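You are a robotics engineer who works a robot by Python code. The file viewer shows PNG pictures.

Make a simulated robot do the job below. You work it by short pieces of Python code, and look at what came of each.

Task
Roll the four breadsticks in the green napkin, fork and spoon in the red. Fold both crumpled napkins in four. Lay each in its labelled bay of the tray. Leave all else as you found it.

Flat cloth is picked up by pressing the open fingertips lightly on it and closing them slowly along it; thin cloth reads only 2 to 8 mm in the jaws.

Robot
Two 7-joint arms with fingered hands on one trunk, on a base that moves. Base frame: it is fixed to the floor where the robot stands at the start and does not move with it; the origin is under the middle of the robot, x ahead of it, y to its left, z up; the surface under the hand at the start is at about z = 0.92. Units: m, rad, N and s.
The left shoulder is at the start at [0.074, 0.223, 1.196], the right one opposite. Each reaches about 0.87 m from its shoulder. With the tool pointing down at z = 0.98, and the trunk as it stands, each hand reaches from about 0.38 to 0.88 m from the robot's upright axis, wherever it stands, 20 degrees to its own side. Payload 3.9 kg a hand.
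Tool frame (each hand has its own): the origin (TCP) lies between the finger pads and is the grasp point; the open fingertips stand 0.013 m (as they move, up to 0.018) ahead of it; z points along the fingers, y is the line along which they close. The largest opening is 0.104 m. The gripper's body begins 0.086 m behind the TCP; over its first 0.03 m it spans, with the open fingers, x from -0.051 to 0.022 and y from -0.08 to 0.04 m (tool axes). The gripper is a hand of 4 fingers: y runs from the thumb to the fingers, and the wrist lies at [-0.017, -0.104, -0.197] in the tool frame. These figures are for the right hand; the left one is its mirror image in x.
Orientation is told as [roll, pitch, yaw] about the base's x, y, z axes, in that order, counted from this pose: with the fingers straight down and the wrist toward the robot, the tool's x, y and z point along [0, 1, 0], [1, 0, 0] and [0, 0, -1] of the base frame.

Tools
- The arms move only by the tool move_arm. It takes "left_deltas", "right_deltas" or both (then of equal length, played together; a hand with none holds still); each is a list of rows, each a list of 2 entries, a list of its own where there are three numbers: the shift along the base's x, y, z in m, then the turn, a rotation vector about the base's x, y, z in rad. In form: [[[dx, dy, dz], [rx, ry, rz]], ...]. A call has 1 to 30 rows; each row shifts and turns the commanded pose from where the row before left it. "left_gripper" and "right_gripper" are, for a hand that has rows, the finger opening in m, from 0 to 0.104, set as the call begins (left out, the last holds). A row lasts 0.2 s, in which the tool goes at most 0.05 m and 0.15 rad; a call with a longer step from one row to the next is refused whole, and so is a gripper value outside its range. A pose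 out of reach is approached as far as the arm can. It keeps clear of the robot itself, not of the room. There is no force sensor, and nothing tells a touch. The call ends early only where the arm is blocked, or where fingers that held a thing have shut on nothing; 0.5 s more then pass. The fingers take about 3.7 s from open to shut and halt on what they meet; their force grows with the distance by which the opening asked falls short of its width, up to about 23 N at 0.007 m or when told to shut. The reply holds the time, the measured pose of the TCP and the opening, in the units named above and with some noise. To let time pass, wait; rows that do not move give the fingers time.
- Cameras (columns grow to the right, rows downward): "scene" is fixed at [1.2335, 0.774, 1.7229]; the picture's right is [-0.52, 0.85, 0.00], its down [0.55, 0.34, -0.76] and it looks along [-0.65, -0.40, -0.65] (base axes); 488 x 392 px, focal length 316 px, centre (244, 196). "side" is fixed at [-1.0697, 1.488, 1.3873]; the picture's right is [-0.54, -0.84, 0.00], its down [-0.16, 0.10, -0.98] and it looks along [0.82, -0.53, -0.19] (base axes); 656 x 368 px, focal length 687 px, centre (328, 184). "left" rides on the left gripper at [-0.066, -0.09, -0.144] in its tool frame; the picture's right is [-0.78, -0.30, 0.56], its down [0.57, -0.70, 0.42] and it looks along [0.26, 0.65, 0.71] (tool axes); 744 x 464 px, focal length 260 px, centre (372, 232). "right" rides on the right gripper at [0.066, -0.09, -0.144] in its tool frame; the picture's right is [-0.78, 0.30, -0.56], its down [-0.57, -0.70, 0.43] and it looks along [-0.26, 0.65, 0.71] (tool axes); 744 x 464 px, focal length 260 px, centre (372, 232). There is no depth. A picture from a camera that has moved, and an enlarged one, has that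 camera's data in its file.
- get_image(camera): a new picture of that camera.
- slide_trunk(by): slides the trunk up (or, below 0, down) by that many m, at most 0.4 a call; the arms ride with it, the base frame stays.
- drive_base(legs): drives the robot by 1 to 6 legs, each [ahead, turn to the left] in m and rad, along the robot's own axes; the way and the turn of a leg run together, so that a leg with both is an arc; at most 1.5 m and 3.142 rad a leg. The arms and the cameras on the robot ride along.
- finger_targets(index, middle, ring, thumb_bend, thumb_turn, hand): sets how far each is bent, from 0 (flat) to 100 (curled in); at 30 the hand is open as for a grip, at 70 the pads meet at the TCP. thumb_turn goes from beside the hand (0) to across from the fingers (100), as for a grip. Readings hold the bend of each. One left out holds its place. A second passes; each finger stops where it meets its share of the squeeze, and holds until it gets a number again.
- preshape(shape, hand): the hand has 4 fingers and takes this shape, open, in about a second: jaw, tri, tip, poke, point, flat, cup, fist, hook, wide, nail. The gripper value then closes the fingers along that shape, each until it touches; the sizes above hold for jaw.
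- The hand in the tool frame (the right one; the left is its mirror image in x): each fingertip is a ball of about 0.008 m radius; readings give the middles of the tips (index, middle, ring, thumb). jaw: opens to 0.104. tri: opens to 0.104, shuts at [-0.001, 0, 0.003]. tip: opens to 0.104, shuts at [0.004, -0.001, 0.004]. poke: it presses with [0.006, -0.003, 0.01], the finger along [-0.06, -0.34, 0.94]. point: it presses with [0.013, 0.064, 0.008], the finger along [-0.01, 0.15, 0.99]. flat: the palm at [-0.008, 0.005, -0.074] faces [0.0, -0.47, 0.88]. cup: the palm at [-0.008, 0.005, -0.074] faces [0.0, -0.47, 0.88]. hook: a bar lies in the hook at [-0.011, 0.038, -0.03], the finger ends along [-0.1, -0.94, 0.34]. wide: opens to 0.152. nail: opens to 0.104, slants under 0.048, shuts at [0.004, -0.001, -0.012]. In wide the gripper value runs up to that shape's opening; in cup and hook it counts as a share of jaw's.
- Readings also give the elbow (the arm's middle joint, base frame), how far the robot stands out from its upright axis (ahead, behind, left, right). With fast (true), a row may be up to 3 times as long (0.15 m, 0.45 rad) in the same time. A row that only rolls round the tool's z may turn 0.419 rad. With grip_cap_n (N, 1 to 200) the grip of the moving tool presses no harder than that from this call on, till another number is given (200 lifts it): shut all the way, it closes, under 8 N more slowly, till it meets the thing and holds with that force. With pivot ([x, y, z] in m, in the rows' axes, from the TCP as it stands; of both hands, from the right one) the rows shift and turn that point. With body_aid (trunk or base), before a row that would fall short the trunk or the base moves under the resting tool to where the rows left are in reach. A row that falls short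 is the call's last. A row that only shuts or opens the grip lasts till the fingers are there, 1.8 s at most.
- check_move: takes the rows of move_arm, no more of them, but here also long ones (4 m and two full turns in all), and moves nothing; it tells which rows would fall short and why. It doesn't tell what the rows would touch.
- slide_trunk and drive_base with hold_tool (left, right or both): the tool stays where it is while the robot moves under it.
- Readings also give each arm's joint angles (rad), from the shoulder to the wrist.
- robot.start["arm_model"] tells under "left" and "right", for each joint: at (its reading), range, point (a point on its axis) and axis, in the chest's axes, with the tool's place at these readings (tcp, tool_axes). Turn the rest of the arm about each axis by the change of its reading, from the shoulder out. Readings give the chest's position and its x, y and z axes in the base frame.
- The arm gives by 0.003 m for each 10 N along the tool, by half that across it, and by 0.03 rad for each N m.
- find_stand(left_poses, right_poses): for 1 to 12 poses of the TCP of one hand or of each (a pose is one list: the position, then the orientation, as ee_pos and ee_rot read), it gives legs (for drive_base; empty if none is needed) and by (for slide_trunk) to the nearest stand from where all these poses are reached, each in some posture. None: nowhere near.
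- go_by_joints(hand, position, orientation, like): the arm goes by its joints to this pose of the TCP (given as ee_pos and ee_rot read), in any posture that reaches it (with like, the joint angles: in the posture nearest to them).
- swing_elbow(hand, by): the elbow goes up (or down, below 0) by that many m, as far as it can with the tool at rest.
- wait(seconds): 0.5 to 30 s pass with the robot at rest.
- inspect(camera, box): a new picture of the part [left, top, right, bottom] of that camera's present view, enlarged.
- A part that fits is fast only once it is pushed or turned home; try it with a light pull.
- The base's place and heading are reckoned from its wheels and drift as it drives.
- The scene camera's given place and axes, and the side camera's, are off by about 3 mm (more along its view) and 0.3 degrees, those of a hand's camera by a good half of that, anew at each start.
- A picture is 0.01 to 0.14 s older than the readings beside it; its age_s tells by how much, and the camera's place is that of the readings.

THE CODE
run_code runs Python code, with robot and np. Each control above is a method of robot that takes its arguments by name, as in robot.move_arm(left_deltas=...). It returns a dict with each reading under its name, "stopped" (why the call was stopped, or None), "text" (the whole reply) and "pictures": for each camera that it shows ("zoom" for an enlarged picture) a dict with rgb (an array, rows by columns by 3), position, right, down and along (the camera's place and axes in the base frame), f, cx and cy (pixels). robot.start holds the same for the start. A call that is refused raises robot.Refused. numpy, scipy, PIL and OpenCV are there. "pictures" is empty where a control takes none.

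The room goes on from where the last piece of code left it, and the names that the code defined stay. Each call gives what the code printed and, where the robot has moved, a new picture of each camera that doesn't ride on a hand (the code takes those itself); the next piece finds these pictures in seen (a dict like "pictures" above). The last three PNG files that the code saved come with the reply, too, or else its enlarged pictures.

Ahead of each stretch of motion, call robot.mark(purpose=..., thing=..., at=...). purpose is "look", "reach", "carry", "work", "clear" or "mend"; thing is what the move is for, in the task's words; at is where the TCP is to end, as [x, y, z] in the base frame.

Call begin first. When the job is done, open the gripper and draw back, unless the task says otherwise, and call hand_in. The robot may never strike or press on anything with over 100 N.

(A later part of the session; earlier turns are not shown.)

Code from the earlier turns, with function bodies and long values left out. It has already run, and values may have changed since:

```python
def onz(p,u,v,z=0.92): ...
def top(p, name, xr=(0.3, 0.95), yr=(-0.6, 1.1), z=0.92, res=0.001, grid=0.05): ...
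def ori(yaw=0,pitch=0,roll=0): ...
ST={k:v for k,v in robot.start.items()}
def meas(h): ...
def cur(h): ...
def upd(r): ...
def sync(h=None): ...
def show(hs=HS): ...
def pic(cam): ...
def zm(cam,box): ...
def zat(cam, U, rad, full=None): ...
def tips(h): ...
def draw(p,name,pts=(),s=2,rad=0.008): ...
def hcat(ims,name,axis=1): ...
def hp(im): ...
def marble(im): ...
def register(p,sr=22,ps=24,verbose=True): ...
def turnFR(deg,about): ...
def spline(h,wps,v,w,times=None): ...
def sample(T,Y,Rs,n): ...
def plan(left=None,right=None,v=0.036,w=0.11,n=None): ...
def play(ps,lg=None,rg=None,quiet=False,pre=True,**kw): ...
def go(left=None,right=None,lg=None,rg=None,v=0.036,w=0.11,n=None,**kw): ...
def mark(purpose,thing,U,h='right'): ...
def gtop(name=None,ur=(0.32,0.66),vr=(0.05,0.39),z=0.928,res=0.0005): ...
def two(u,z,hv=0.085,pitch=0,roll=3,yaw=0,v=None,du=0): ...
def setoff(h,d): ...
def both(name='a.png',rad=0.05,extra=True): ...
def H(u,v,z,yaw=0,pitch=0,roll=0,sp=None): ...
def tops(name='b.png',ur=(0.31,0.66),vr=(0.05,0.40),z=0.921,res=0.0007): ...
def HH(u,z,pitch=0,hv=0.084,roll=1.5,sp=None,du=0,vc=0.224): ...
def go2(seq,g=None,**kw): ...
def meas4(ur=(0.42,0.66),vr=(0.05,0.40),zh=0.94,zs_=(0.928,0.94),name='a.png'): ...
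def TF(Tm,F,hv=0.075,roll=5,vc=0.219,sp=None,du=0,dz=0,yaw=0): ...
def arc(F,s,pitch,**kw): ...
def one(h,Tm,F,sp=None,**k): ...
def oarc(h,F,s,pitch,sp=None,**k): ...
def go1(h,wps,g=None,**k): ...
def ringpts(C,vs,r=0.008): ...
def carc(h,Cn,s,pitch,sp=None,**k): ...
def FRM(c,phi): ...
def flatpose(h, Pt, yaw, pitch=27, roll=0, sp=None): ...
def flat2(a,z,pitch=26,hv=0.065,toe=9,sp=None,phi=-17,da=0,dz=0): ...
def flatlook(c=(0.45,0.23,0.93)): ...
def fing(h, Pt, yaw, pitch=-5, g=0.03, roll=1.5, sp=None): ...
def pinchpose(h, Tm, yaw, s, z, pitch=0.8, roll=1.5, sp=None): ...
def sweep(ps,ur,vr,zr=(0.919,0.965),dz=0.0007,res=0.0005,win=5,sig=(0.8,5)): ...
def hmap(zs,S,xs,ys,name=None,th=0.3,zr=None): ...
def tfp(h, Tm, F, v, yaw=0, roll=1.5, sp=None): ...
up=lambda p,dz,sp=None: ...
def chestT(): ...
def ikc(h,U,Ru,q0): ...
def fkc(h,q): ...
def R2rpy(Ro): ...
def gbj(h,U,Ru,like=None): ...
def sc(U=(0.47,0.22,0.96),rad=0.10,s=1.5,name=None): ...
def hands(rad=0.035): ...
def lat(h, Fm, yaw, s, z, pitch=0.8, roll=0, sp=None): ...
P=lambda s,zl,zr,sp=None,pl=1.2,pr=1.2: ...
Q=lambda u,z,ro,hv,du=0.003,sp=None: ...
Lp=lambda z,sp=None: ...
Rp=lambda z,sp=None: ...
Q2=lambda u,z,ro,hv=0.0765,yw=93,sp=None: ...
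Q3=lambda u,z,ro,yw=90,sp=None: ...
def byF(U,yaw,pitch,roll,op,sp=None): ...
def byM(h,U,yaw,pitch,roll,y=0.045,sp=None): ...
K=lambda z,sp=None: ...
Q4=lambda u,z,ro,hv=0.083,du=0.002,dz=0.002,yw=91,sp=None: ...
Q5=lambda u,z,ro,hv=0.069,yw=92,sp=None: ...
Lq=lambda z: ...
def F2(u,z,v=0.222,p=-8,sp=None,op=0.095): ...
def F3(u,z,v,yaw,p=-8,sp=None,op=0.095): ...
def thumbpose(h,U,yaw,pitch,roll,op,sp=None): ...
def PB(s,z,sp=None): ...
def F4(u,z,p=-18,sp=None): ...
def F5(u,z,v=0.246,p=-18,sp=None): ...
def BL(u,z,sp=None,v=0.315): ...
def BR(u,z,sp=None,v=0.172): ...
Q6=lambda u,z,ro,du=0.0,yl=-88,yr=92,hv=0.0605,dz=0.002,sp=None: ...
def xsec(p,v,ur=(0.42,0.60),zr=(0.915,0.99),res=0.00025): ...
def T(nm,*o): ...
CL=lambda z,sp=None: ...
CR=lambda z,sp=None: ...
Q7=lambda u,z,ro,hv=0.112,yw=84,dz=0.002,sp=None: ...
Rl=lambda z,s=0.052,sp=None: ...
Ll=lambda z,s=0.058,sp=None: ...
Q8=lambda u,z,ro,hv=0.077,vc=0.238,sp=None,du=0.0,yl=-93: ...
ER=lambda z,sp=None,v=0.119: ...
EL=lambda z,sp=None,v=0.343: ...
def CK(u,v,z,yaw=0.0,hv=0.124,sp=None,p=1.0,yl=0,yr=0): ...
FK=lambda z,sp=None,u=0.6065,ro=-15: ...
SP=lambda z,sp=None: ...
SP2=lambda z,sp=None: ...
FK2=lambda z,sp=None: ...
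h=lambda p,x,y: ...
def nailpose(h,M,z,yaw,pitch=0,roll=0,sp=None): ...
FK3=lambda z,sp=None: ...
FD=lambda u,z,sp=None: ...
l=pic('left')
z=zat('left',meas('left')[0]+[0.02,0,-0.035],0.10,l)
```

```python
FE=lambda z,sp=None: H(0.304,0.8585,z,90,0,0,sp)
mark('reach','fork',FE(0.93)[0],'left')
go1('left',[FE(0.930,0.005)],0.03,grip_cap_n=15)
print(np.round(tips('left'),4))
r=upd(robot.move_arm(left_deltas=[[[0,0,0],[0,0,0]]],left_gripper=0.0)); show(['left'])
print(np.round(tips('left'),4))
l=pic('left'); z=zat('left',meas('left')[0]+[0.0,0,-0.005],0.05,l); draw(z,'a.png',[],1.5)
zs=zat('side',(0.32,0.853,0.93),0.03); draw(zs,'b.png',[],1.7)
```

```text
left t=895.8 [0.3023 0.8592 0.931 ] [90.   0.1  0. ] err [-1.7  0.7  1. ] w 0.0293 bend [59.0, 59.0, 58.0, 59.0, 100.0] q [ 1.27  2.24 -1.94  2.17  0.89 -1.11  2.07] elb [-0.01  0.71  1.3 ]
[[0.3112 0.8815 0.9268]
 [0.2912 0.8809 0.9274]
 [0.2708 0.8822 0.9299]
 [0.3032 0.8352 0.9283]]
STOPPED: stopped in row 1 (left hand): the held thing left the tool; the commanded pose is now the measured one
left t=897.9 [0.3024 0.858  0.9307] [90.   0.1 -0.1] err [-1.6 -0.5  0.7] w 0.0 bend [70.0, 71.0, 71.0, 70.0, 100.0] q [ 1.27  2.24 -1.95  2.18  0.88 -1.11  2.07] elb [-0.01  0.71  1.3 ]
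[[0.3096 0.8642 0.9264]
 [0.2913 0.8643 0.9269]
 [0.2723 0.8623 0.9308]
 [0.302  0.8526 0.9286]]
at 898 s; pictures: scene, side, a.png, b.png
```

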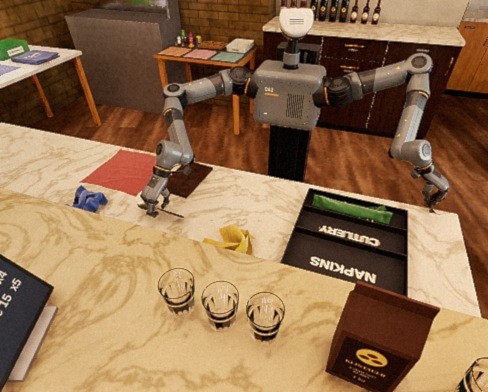

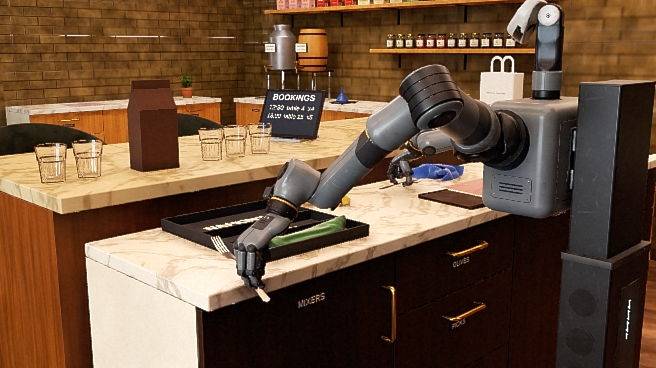

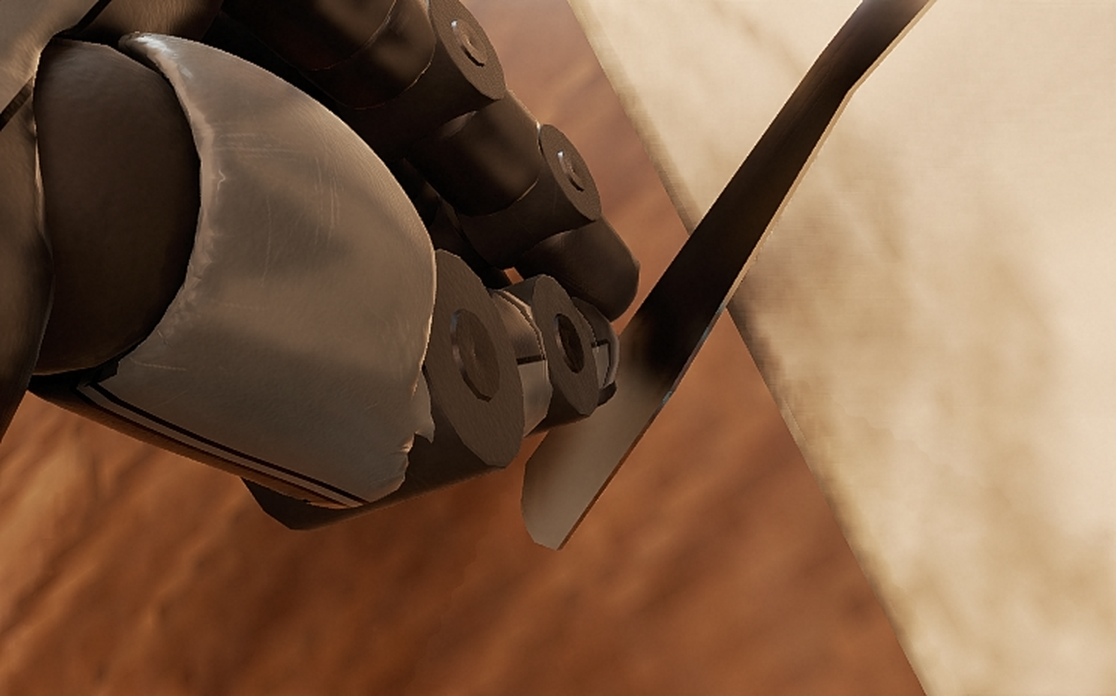

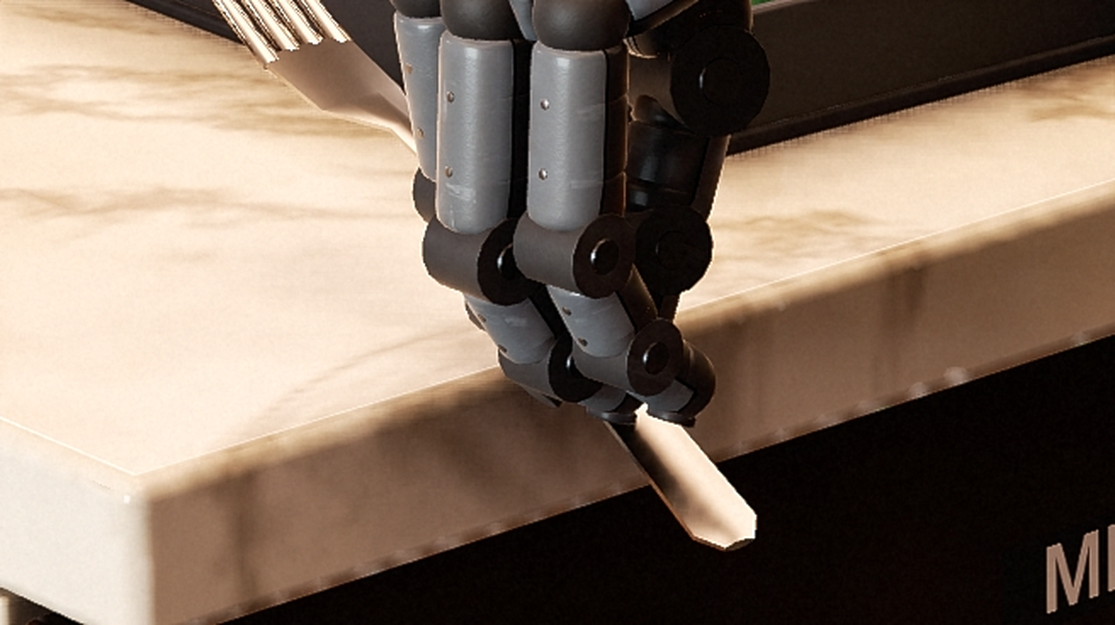

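```python
l=pic('left'); z=zat('left',meas('left')[0]+[0.05,0,0.01],0.13,l); draw(z,'a.png',[],1.8)
zs=zat('side',(0.36,0.853,0.94),0.06); draw(zs,'b.png',[],2)
zs2=zat('scene',(0.36,0.853,0.94),0.1); draw(zs2,'c.png',[],2)
```

```text
at 898 s; pictures: a.png, b.png, c.png
```

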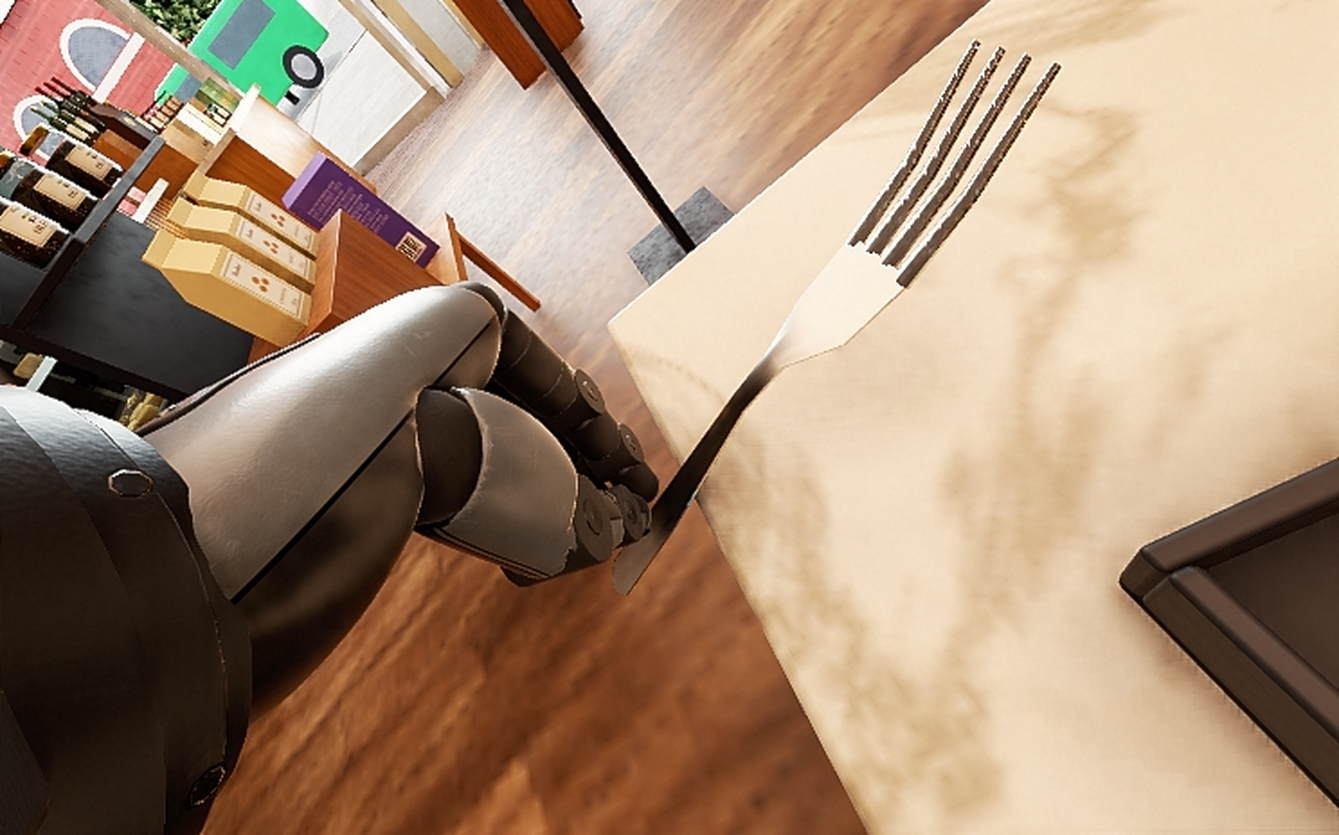

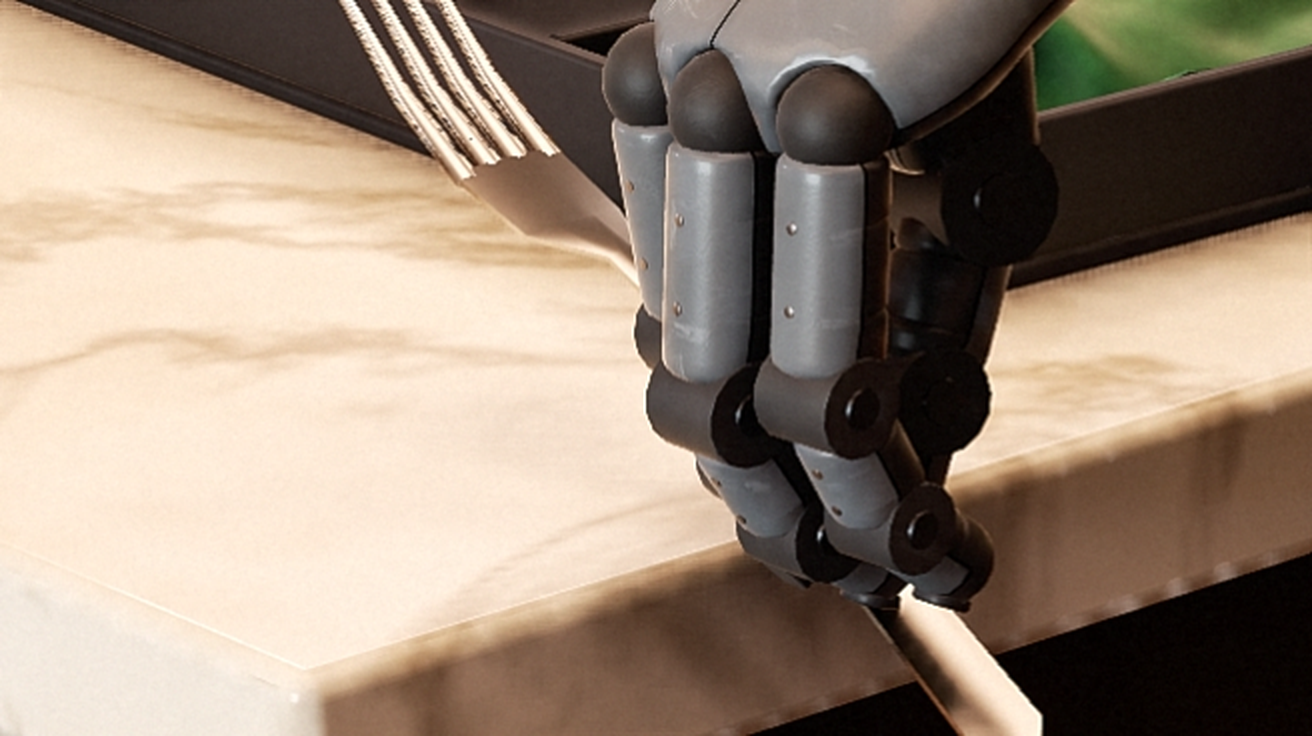

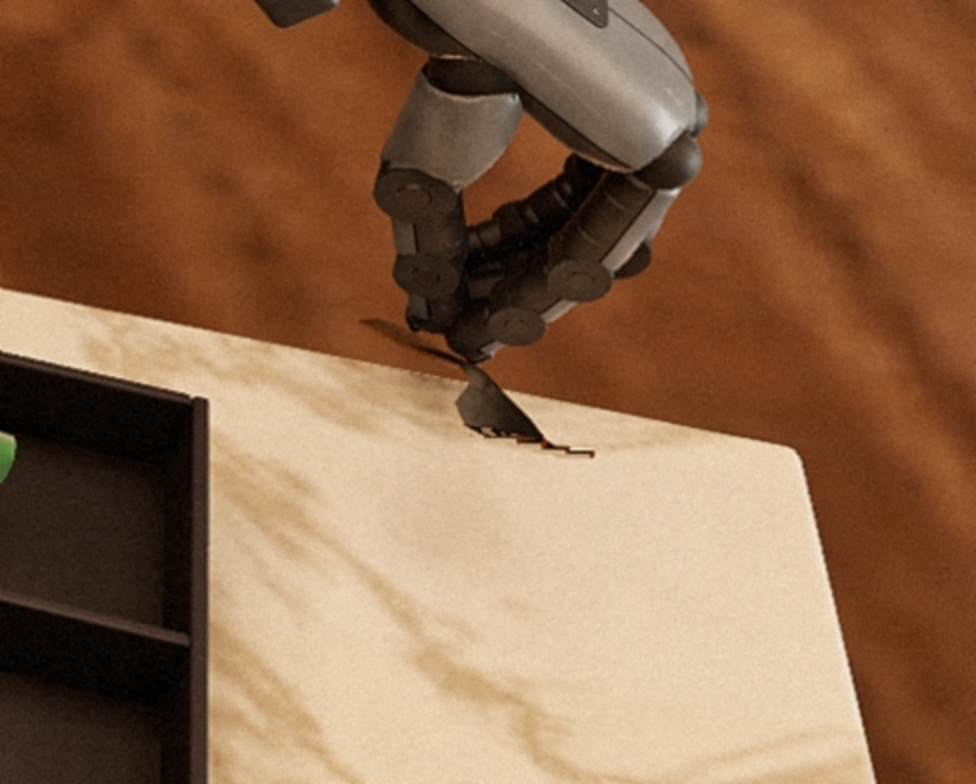

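```python
sync()
mark('mend','fork',(0.307,0.858,0.947),'left')
go1('left',[H(0.3075,0.858,0.946,90,0,0)],None,n=12)
l=pic('left'); z=zat('left',meas('left')[0]+[0.05,0,-0.01],0.13,l); draw(z,'a.png',[],1.5)
zs=zat('side',(0.34,0.853,0.93),0.06); draw(zs,'b.png',[],2)
im=top(z,'c.png',(0.24,0.50),(0.78,0.94),z=0.925,res=0.0003,grid=0.02)
```

```text
left t=900.9 [0.3075 0.8583 0.946 ] [90.  -0.  -0.1] err [ 0.   0.3 -0. ] w 0.0 bend [70.0, 71.0, 71.0, 70.0, 100.0] q [ 1.28  2.25 -1.91  2.18  0.92 -1.15  2.04] elb [-0.02  0.71  1.3 ]
at 901 s; pictures: scene, side, a.png, b.png, c.png
```

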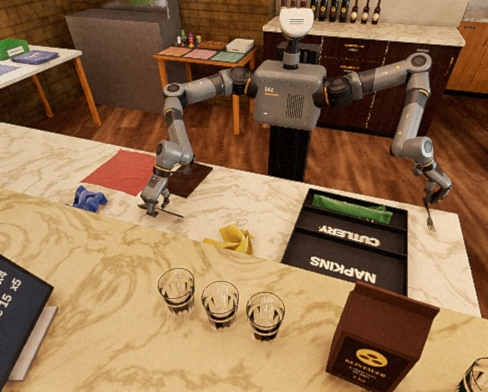

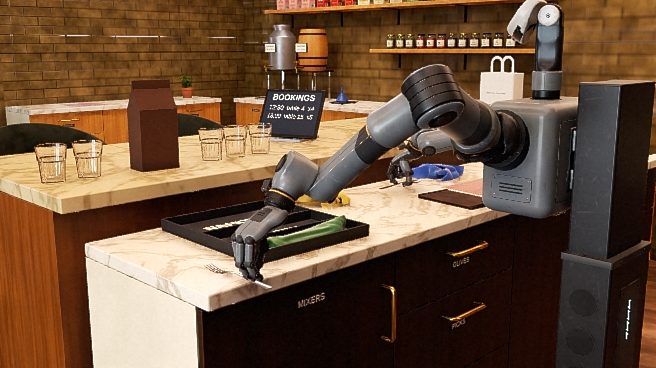

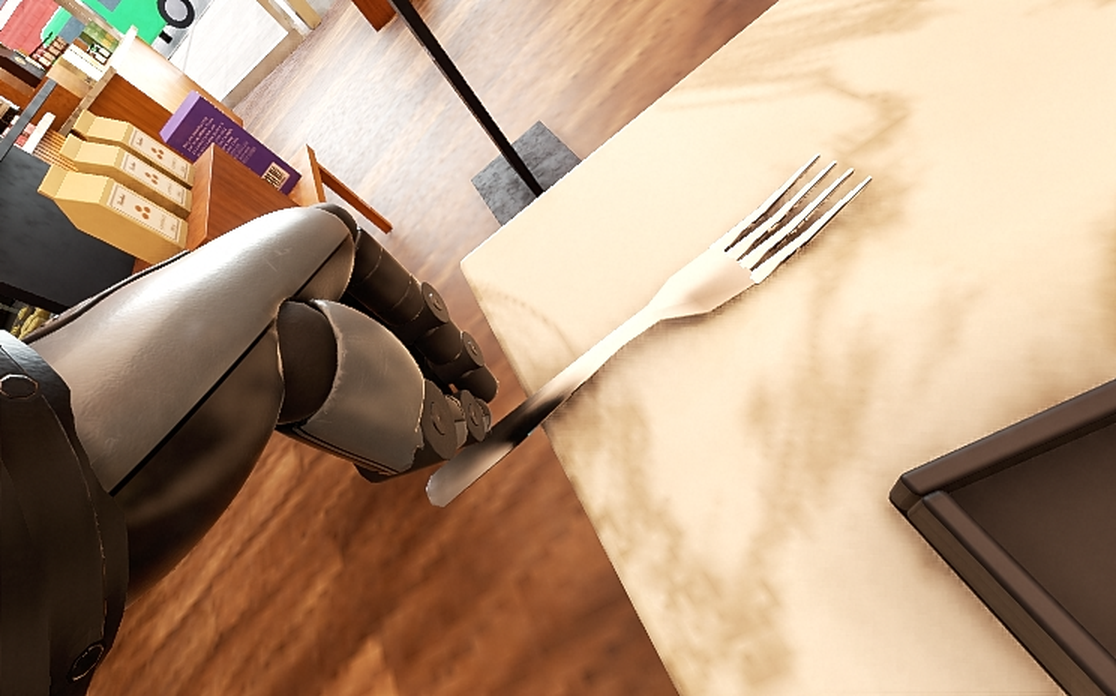

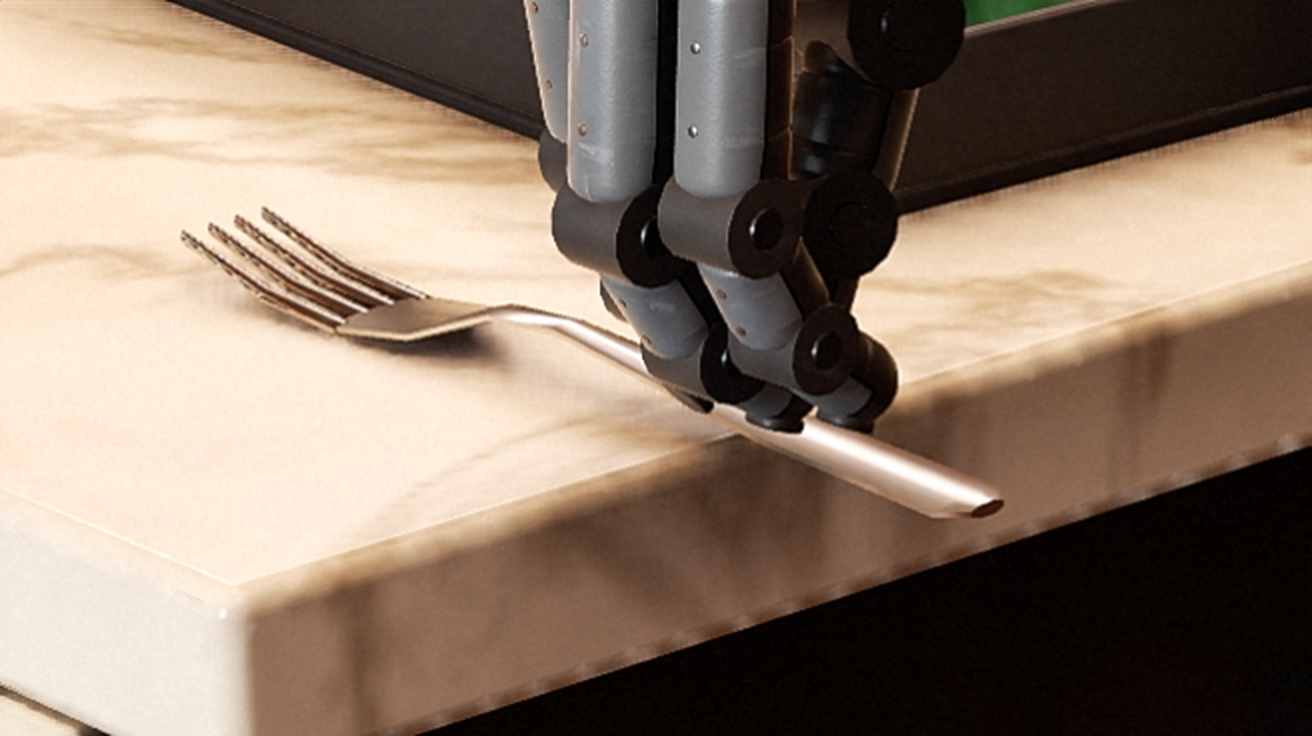

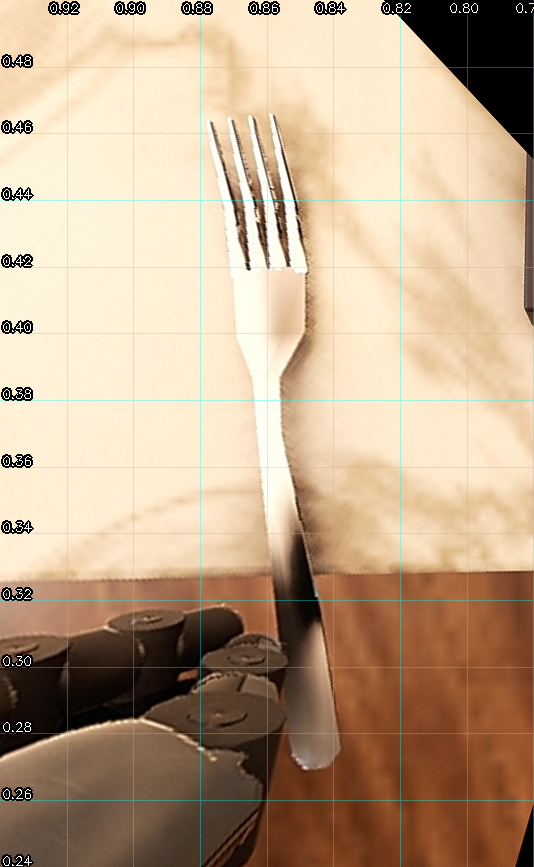

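```python
Rg=ori(96,-45,0); zt=Rg[:,2]; print(zt,Rg[:,1])
Cg=np.array([0.297,0.848,0.925])
FG=lambda d,sp=None: H(*(Cg-zt*(0.004+d)),96,-45,0,sp)
mark('mend','fork',FG(0)[0],'left')
go1('left',[FG(0.028),FG(0,0.012)],0.04,grip_cap_n=18)
print(np.round(tips('left'),4))
l=pic('left'); z=zat('left',meas('left')[0],0.06,l); draw(z,'a.png',[],1.5)
zs=zat('side',(0.30,0.853,0.93),0.04); draw(zs,'b.png',[],1.7)
zs2=zat('scene',(0.30,0.853,0.93),0.05); draw(zs2,'c.png',[],2)
```

```text
[ 0.0739 -0.7032 -0.7071] [-0.0739  0.7032 -0.7071]
left t=903.2 [0.2969 0.8507 0.9281] [ 95.9 -45.   -0.2] err [ 0.2 -0.1  0.3] w 0.0374 bend [54.0, 55.0, 55.0, 56.0, 100.0] q [ 1.4   2.1  -1.95  1.61  2.07 -1.15  1.24] elb [0.02 0.73 1.29]
[[0.3044 0.8683 0.9051]
 [0.2834 0.8656 0.9055]
 [0.2635 0.8674 0.9088]
 [0.2988 0.8277 0.9472]]
at 903 s; pictures: scene, side, a.png, b.png, c.png
```

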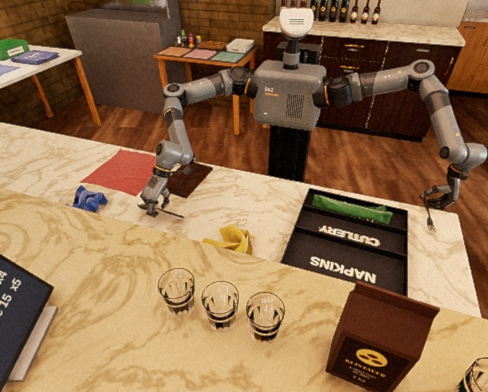

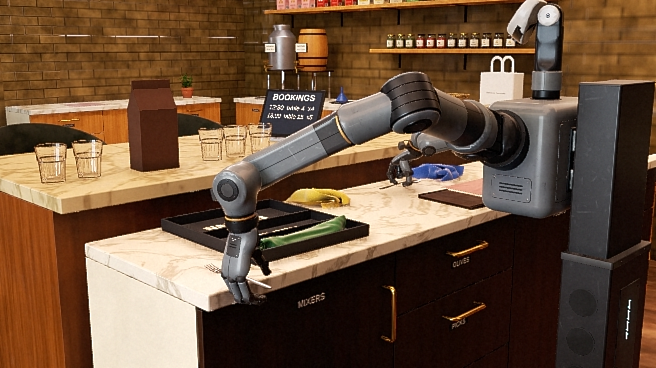

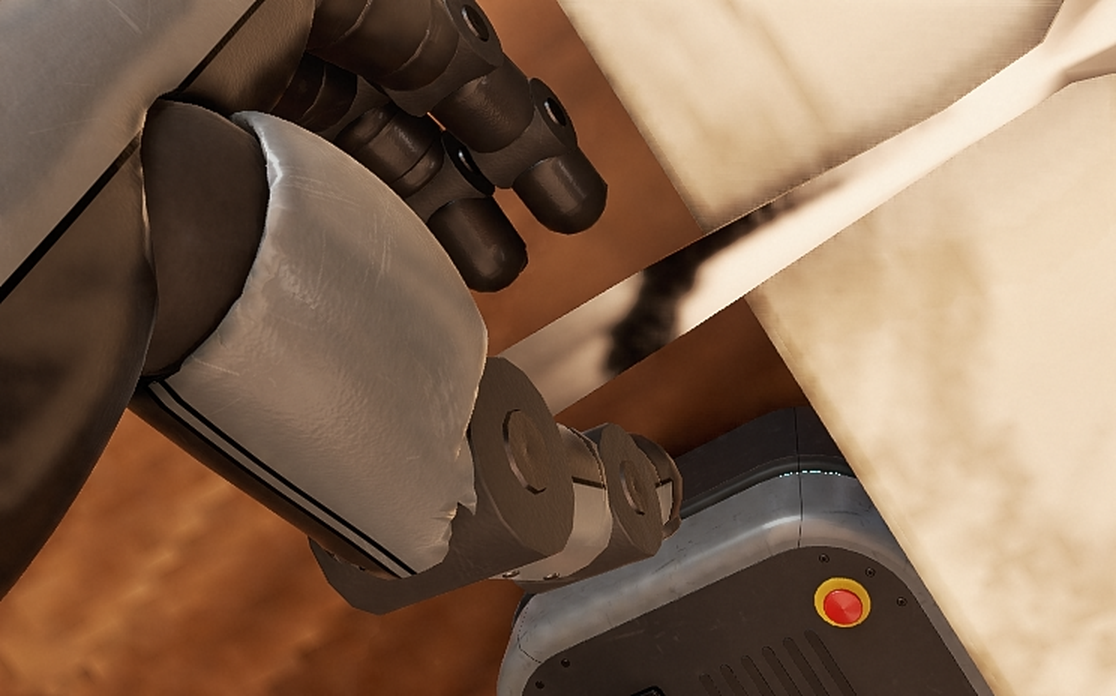

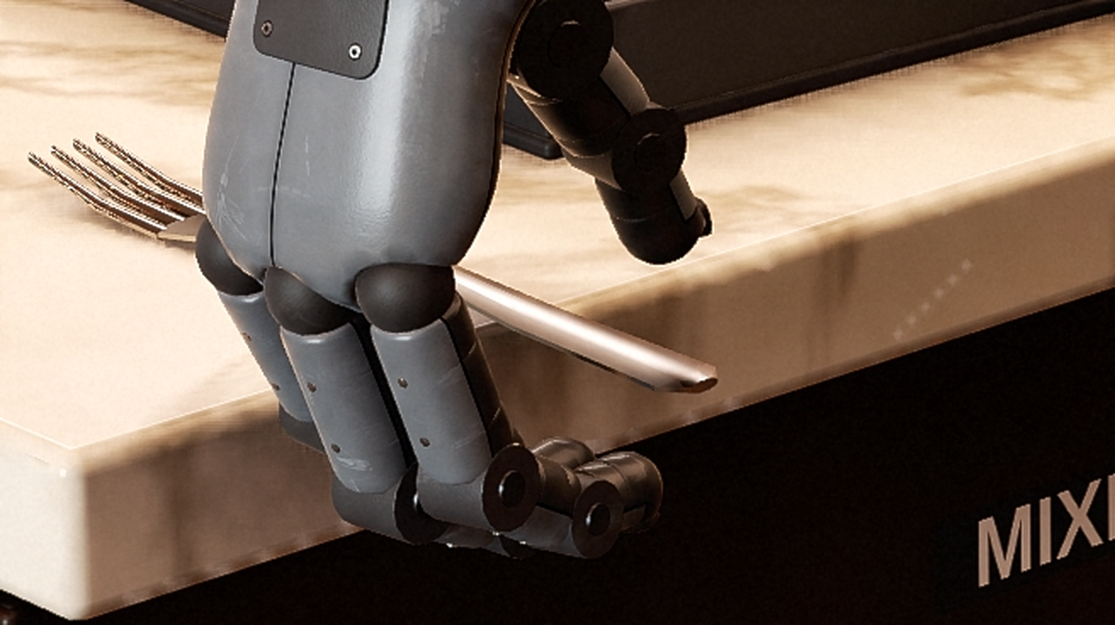

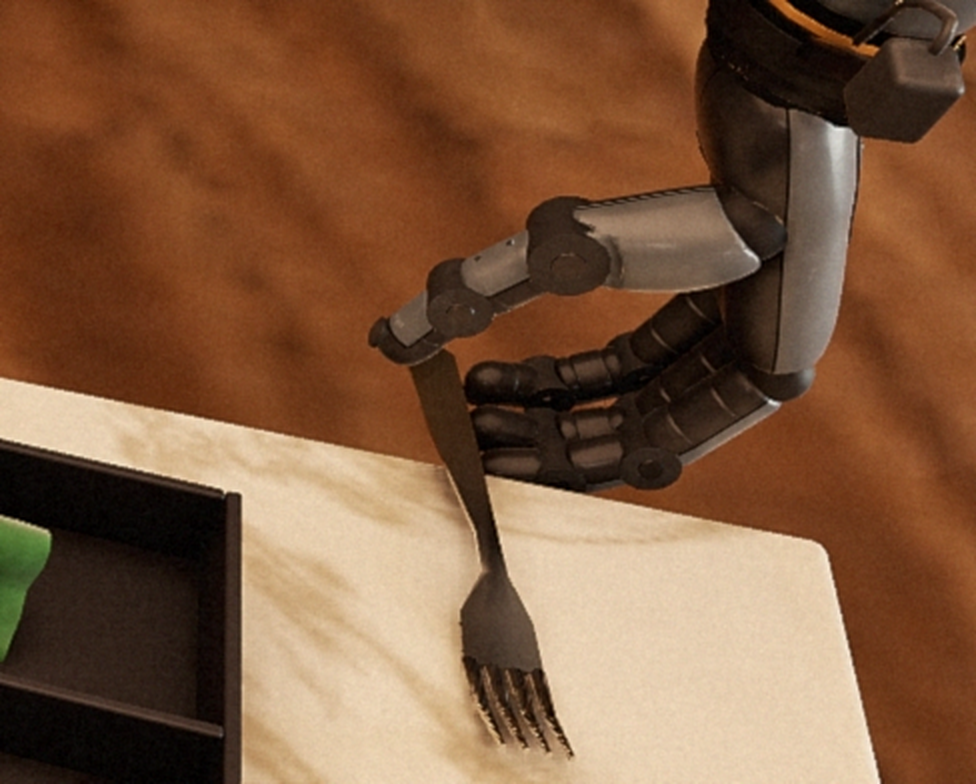

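```python
try: go([FG(-0.002)],None,lg=0.0,n=8)
except RuntimeError as e: print(e)
print(np.round(ST['left_fingertips'],4))
l=pic('left'); z=zat('left',meas('left')[0]+[0.03,0,0],0.10,l); draw(z,'a.png',[],1.5)
zs=zat('side',(0.33,0.853,0.93),0.04); draw(zs,'b.png',[],1.7)
zs2=zat('scene',(0.33,0.853,0.93),0.05); draw(zs2,'c.png',[],2)
```

```text
left t=906.4 [0.2971 0.85   0.9287] [ 95.6 -45.   -0.5] err [0.2 0.6 2.3] w 0.0013 bend [70.0, 70.0, 69.0, 69.0, 100.0] q [ 1.4   2.11 -1.95  1.61  2.07 -1.15  1.24] elb [0.02 0.73 1.29]
[[-0.0077  0.0064  0.0046]
 [ 0.0113  0.0072  0.0026]
 [ 0.0302  0.0083  0.001 ]
 [ 0.0012 -0.009   0.0032]]
at 906 s; pictures: scene, side, a.png, b.png, c.png
```

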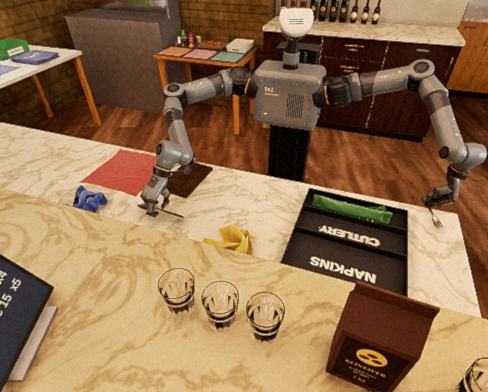

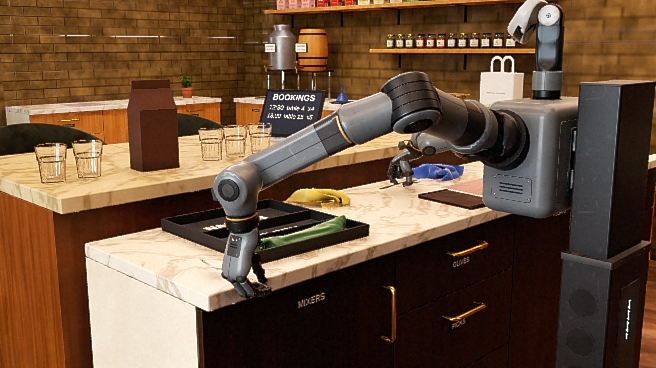

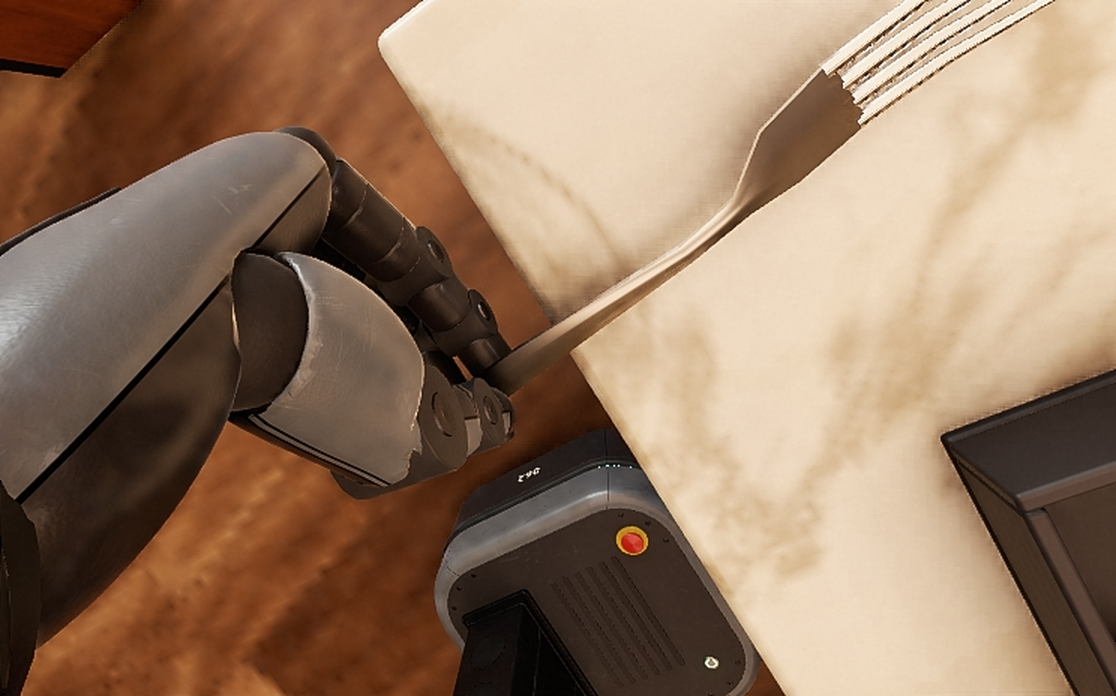

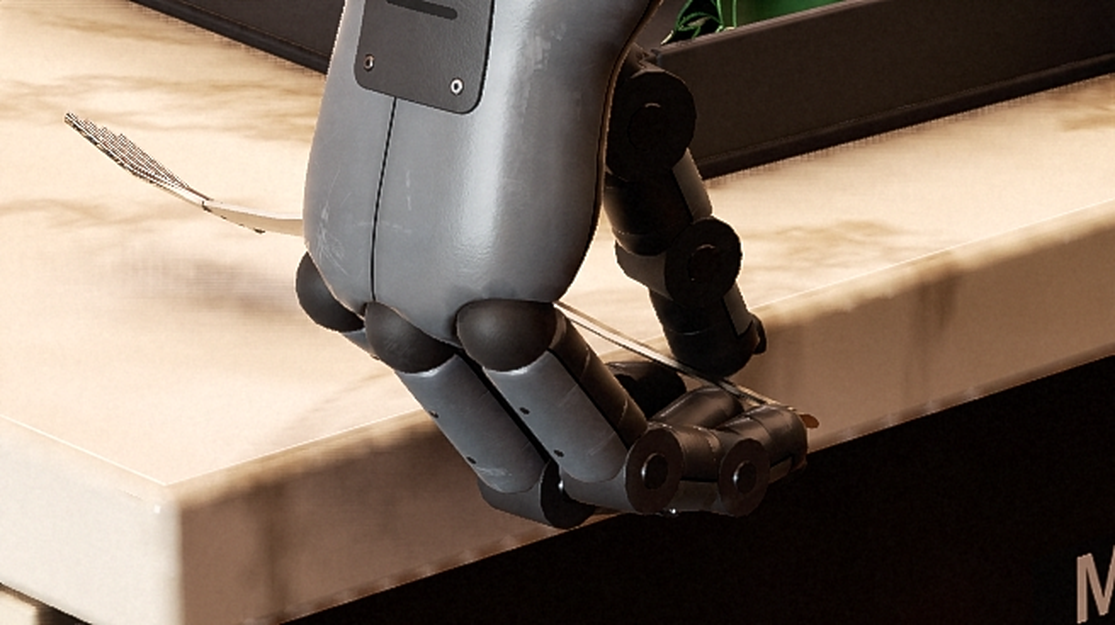

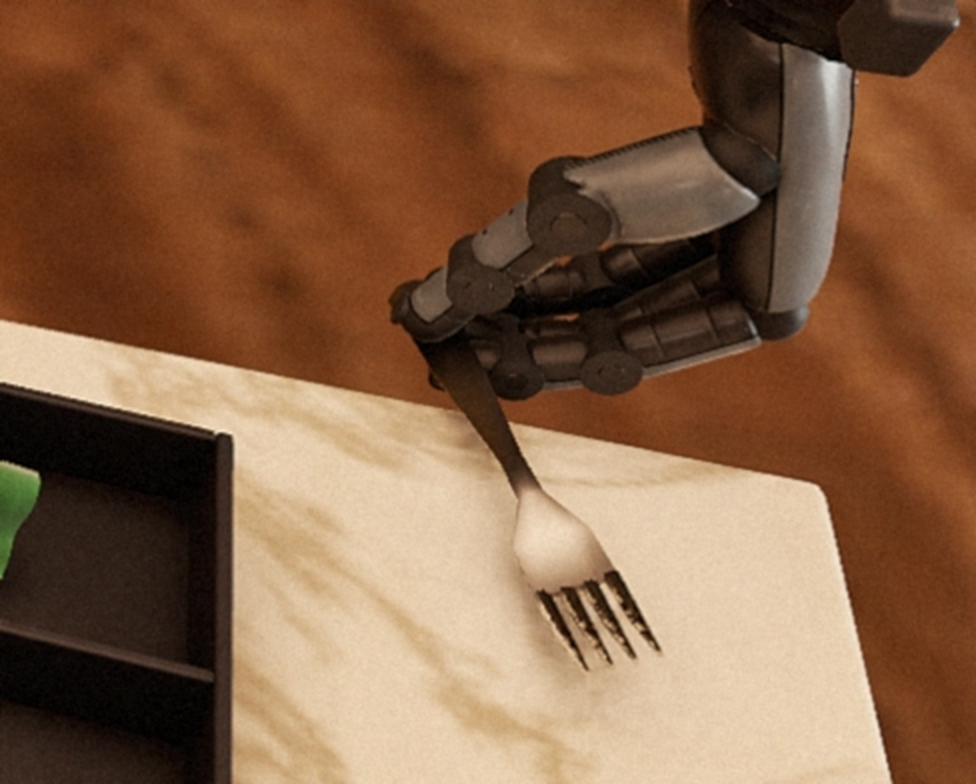

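```python
mark('carry','fork',(0.45,0.66,1.05),'left')
p=cur('left')[0]
try: go([H(p[0],p[1],p[2]+0.025,96,-45,0,0.012),H(0.37,0.82,1.01,80,-42,0),H(0.45,0.66,1.05,30,-30,0)],[H(0.683,-0.085,0.955,-16,0,0),H(0.62,-0.06,1.0,-14,0,0),H(0.50,0.0,1.03,-10,0,0)],v=0.03,w=0.09)
except RuntimeError as e: print(e)
l=pic('left'); r_=pic('right'); hcat([l['rgb'],r_['rgb']],'a.png',0)
sc((0.47,0.55,1.03),0.15,2,'b.png');
```

```text
left t=910.2 [0.4506 0.6598 1.0499] [ 30.1 -30.   -0.1] err [ 0.6 -0.2 -0.1] w 0.0011 bend [70.0, 70.0, 71.0, 71.0, 100.0] q [ 1.62  1.84 -1.62  1.94  1.75 -1.37  0.91] elb [0.1  0.72 1.3 ]
right t=910.2 [0.5006 0.0002 1.03  ] [-10.1  -0.    0. ] err [ 0.6  0.2 -0. ] w 0.0228 bend [72.0, 100.0, 100.0, 50.0, 100.0] q [ 1.11  1.58 -1.12  2.4   0.97 -1.25  1.43] elb [ 0.17 -0.26  1.25]
at 910 s; pictures: scene, side, a.png, b.png
```

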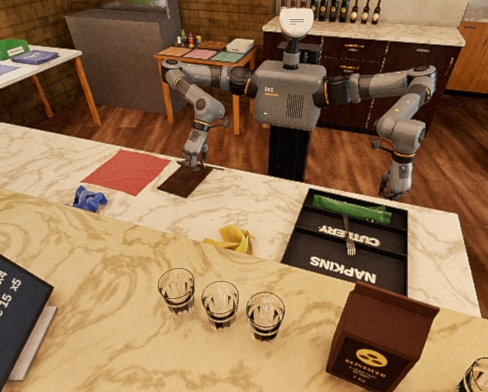

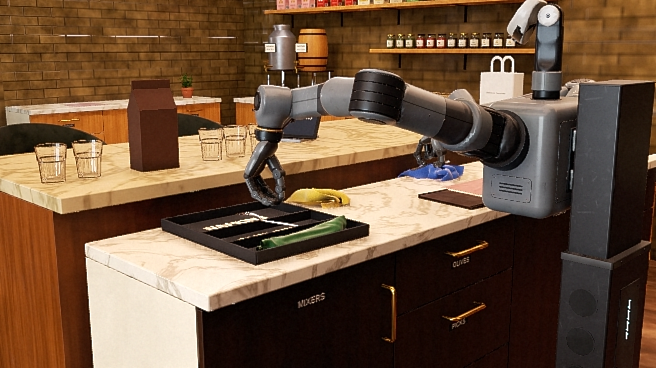

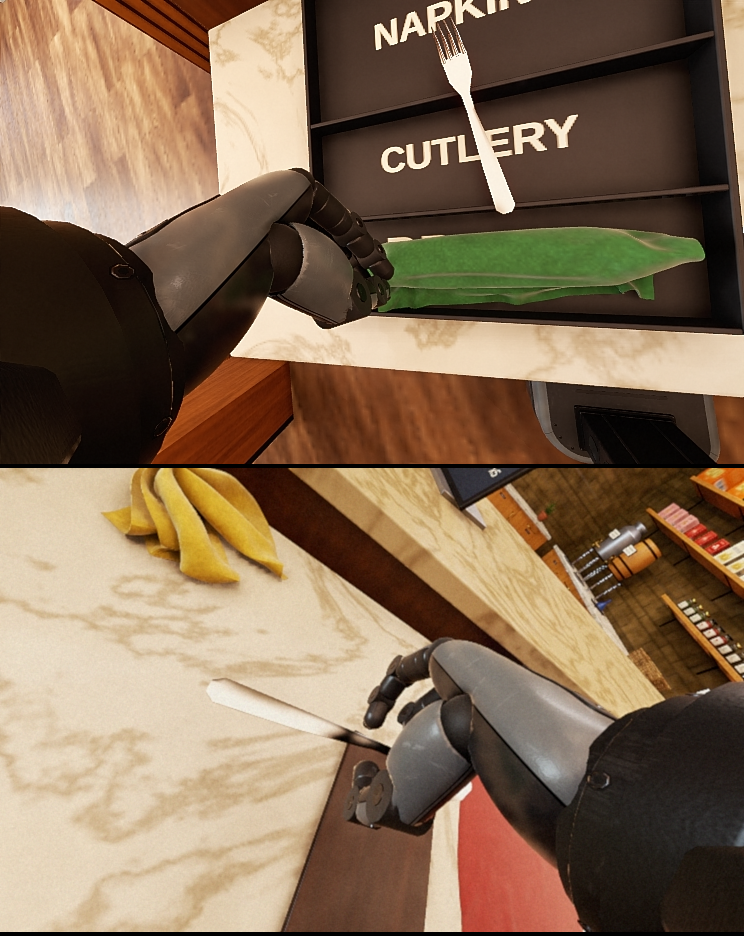

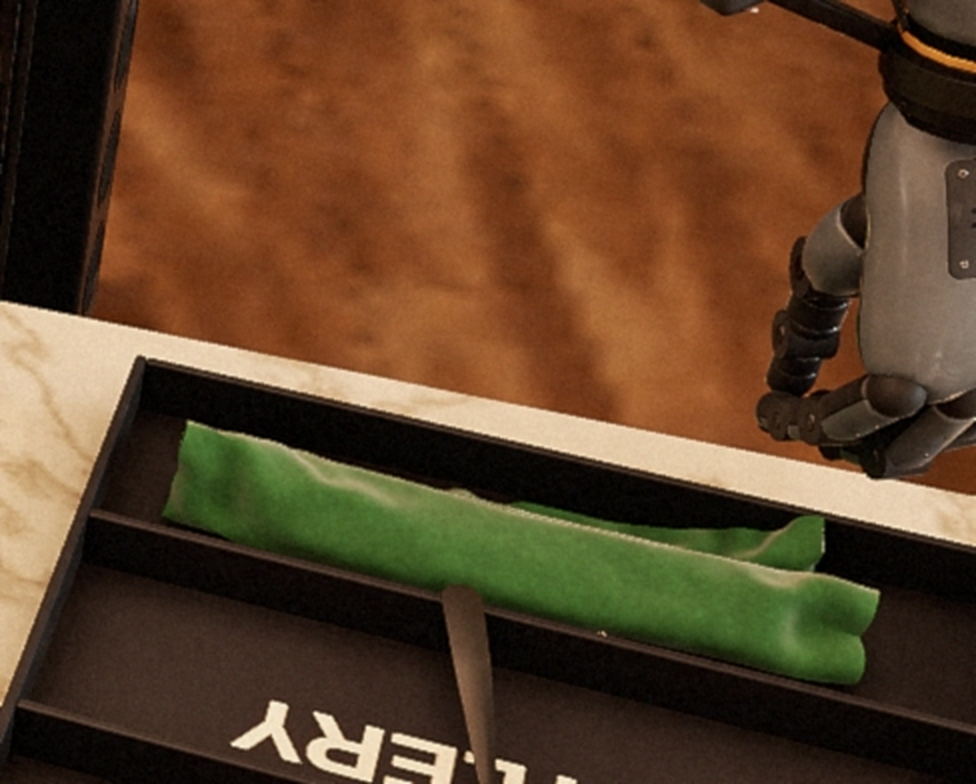

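```python
print(ST['right_fingertips'])
l=pic('left'); z=zat('left',(0.58,0.585,0.95),0.12,l); draw(z,'a.png',[],1.6); zA=z
zs2=zat('scene',(0.59,0.585,0.95),0.10)
im1=top(z,None,(0.46,0.72),(0.50,0.66),z=0.9515,res=0.0003,grid=0.02)
im2=top(zs2,None,(0.46,0.72),(0.50,0.66),z=0.9515,res=0.0003,grid=0.02)
hcat([im1,im2],'b.png')
zs=zat('side',(0.58,0.585,0.95),0.05); draw(zs,'c.png',[],1.8);
```

```text
[[0.009, 0.0179, -0.0114], [-0.0108, -0.0024, -0.0578], [-0.03, -0.0047, -0.0643], [-0.0004, -0.0213, -0.0132]]
at 910 s; pictures: a.png, b.png, c.png
```

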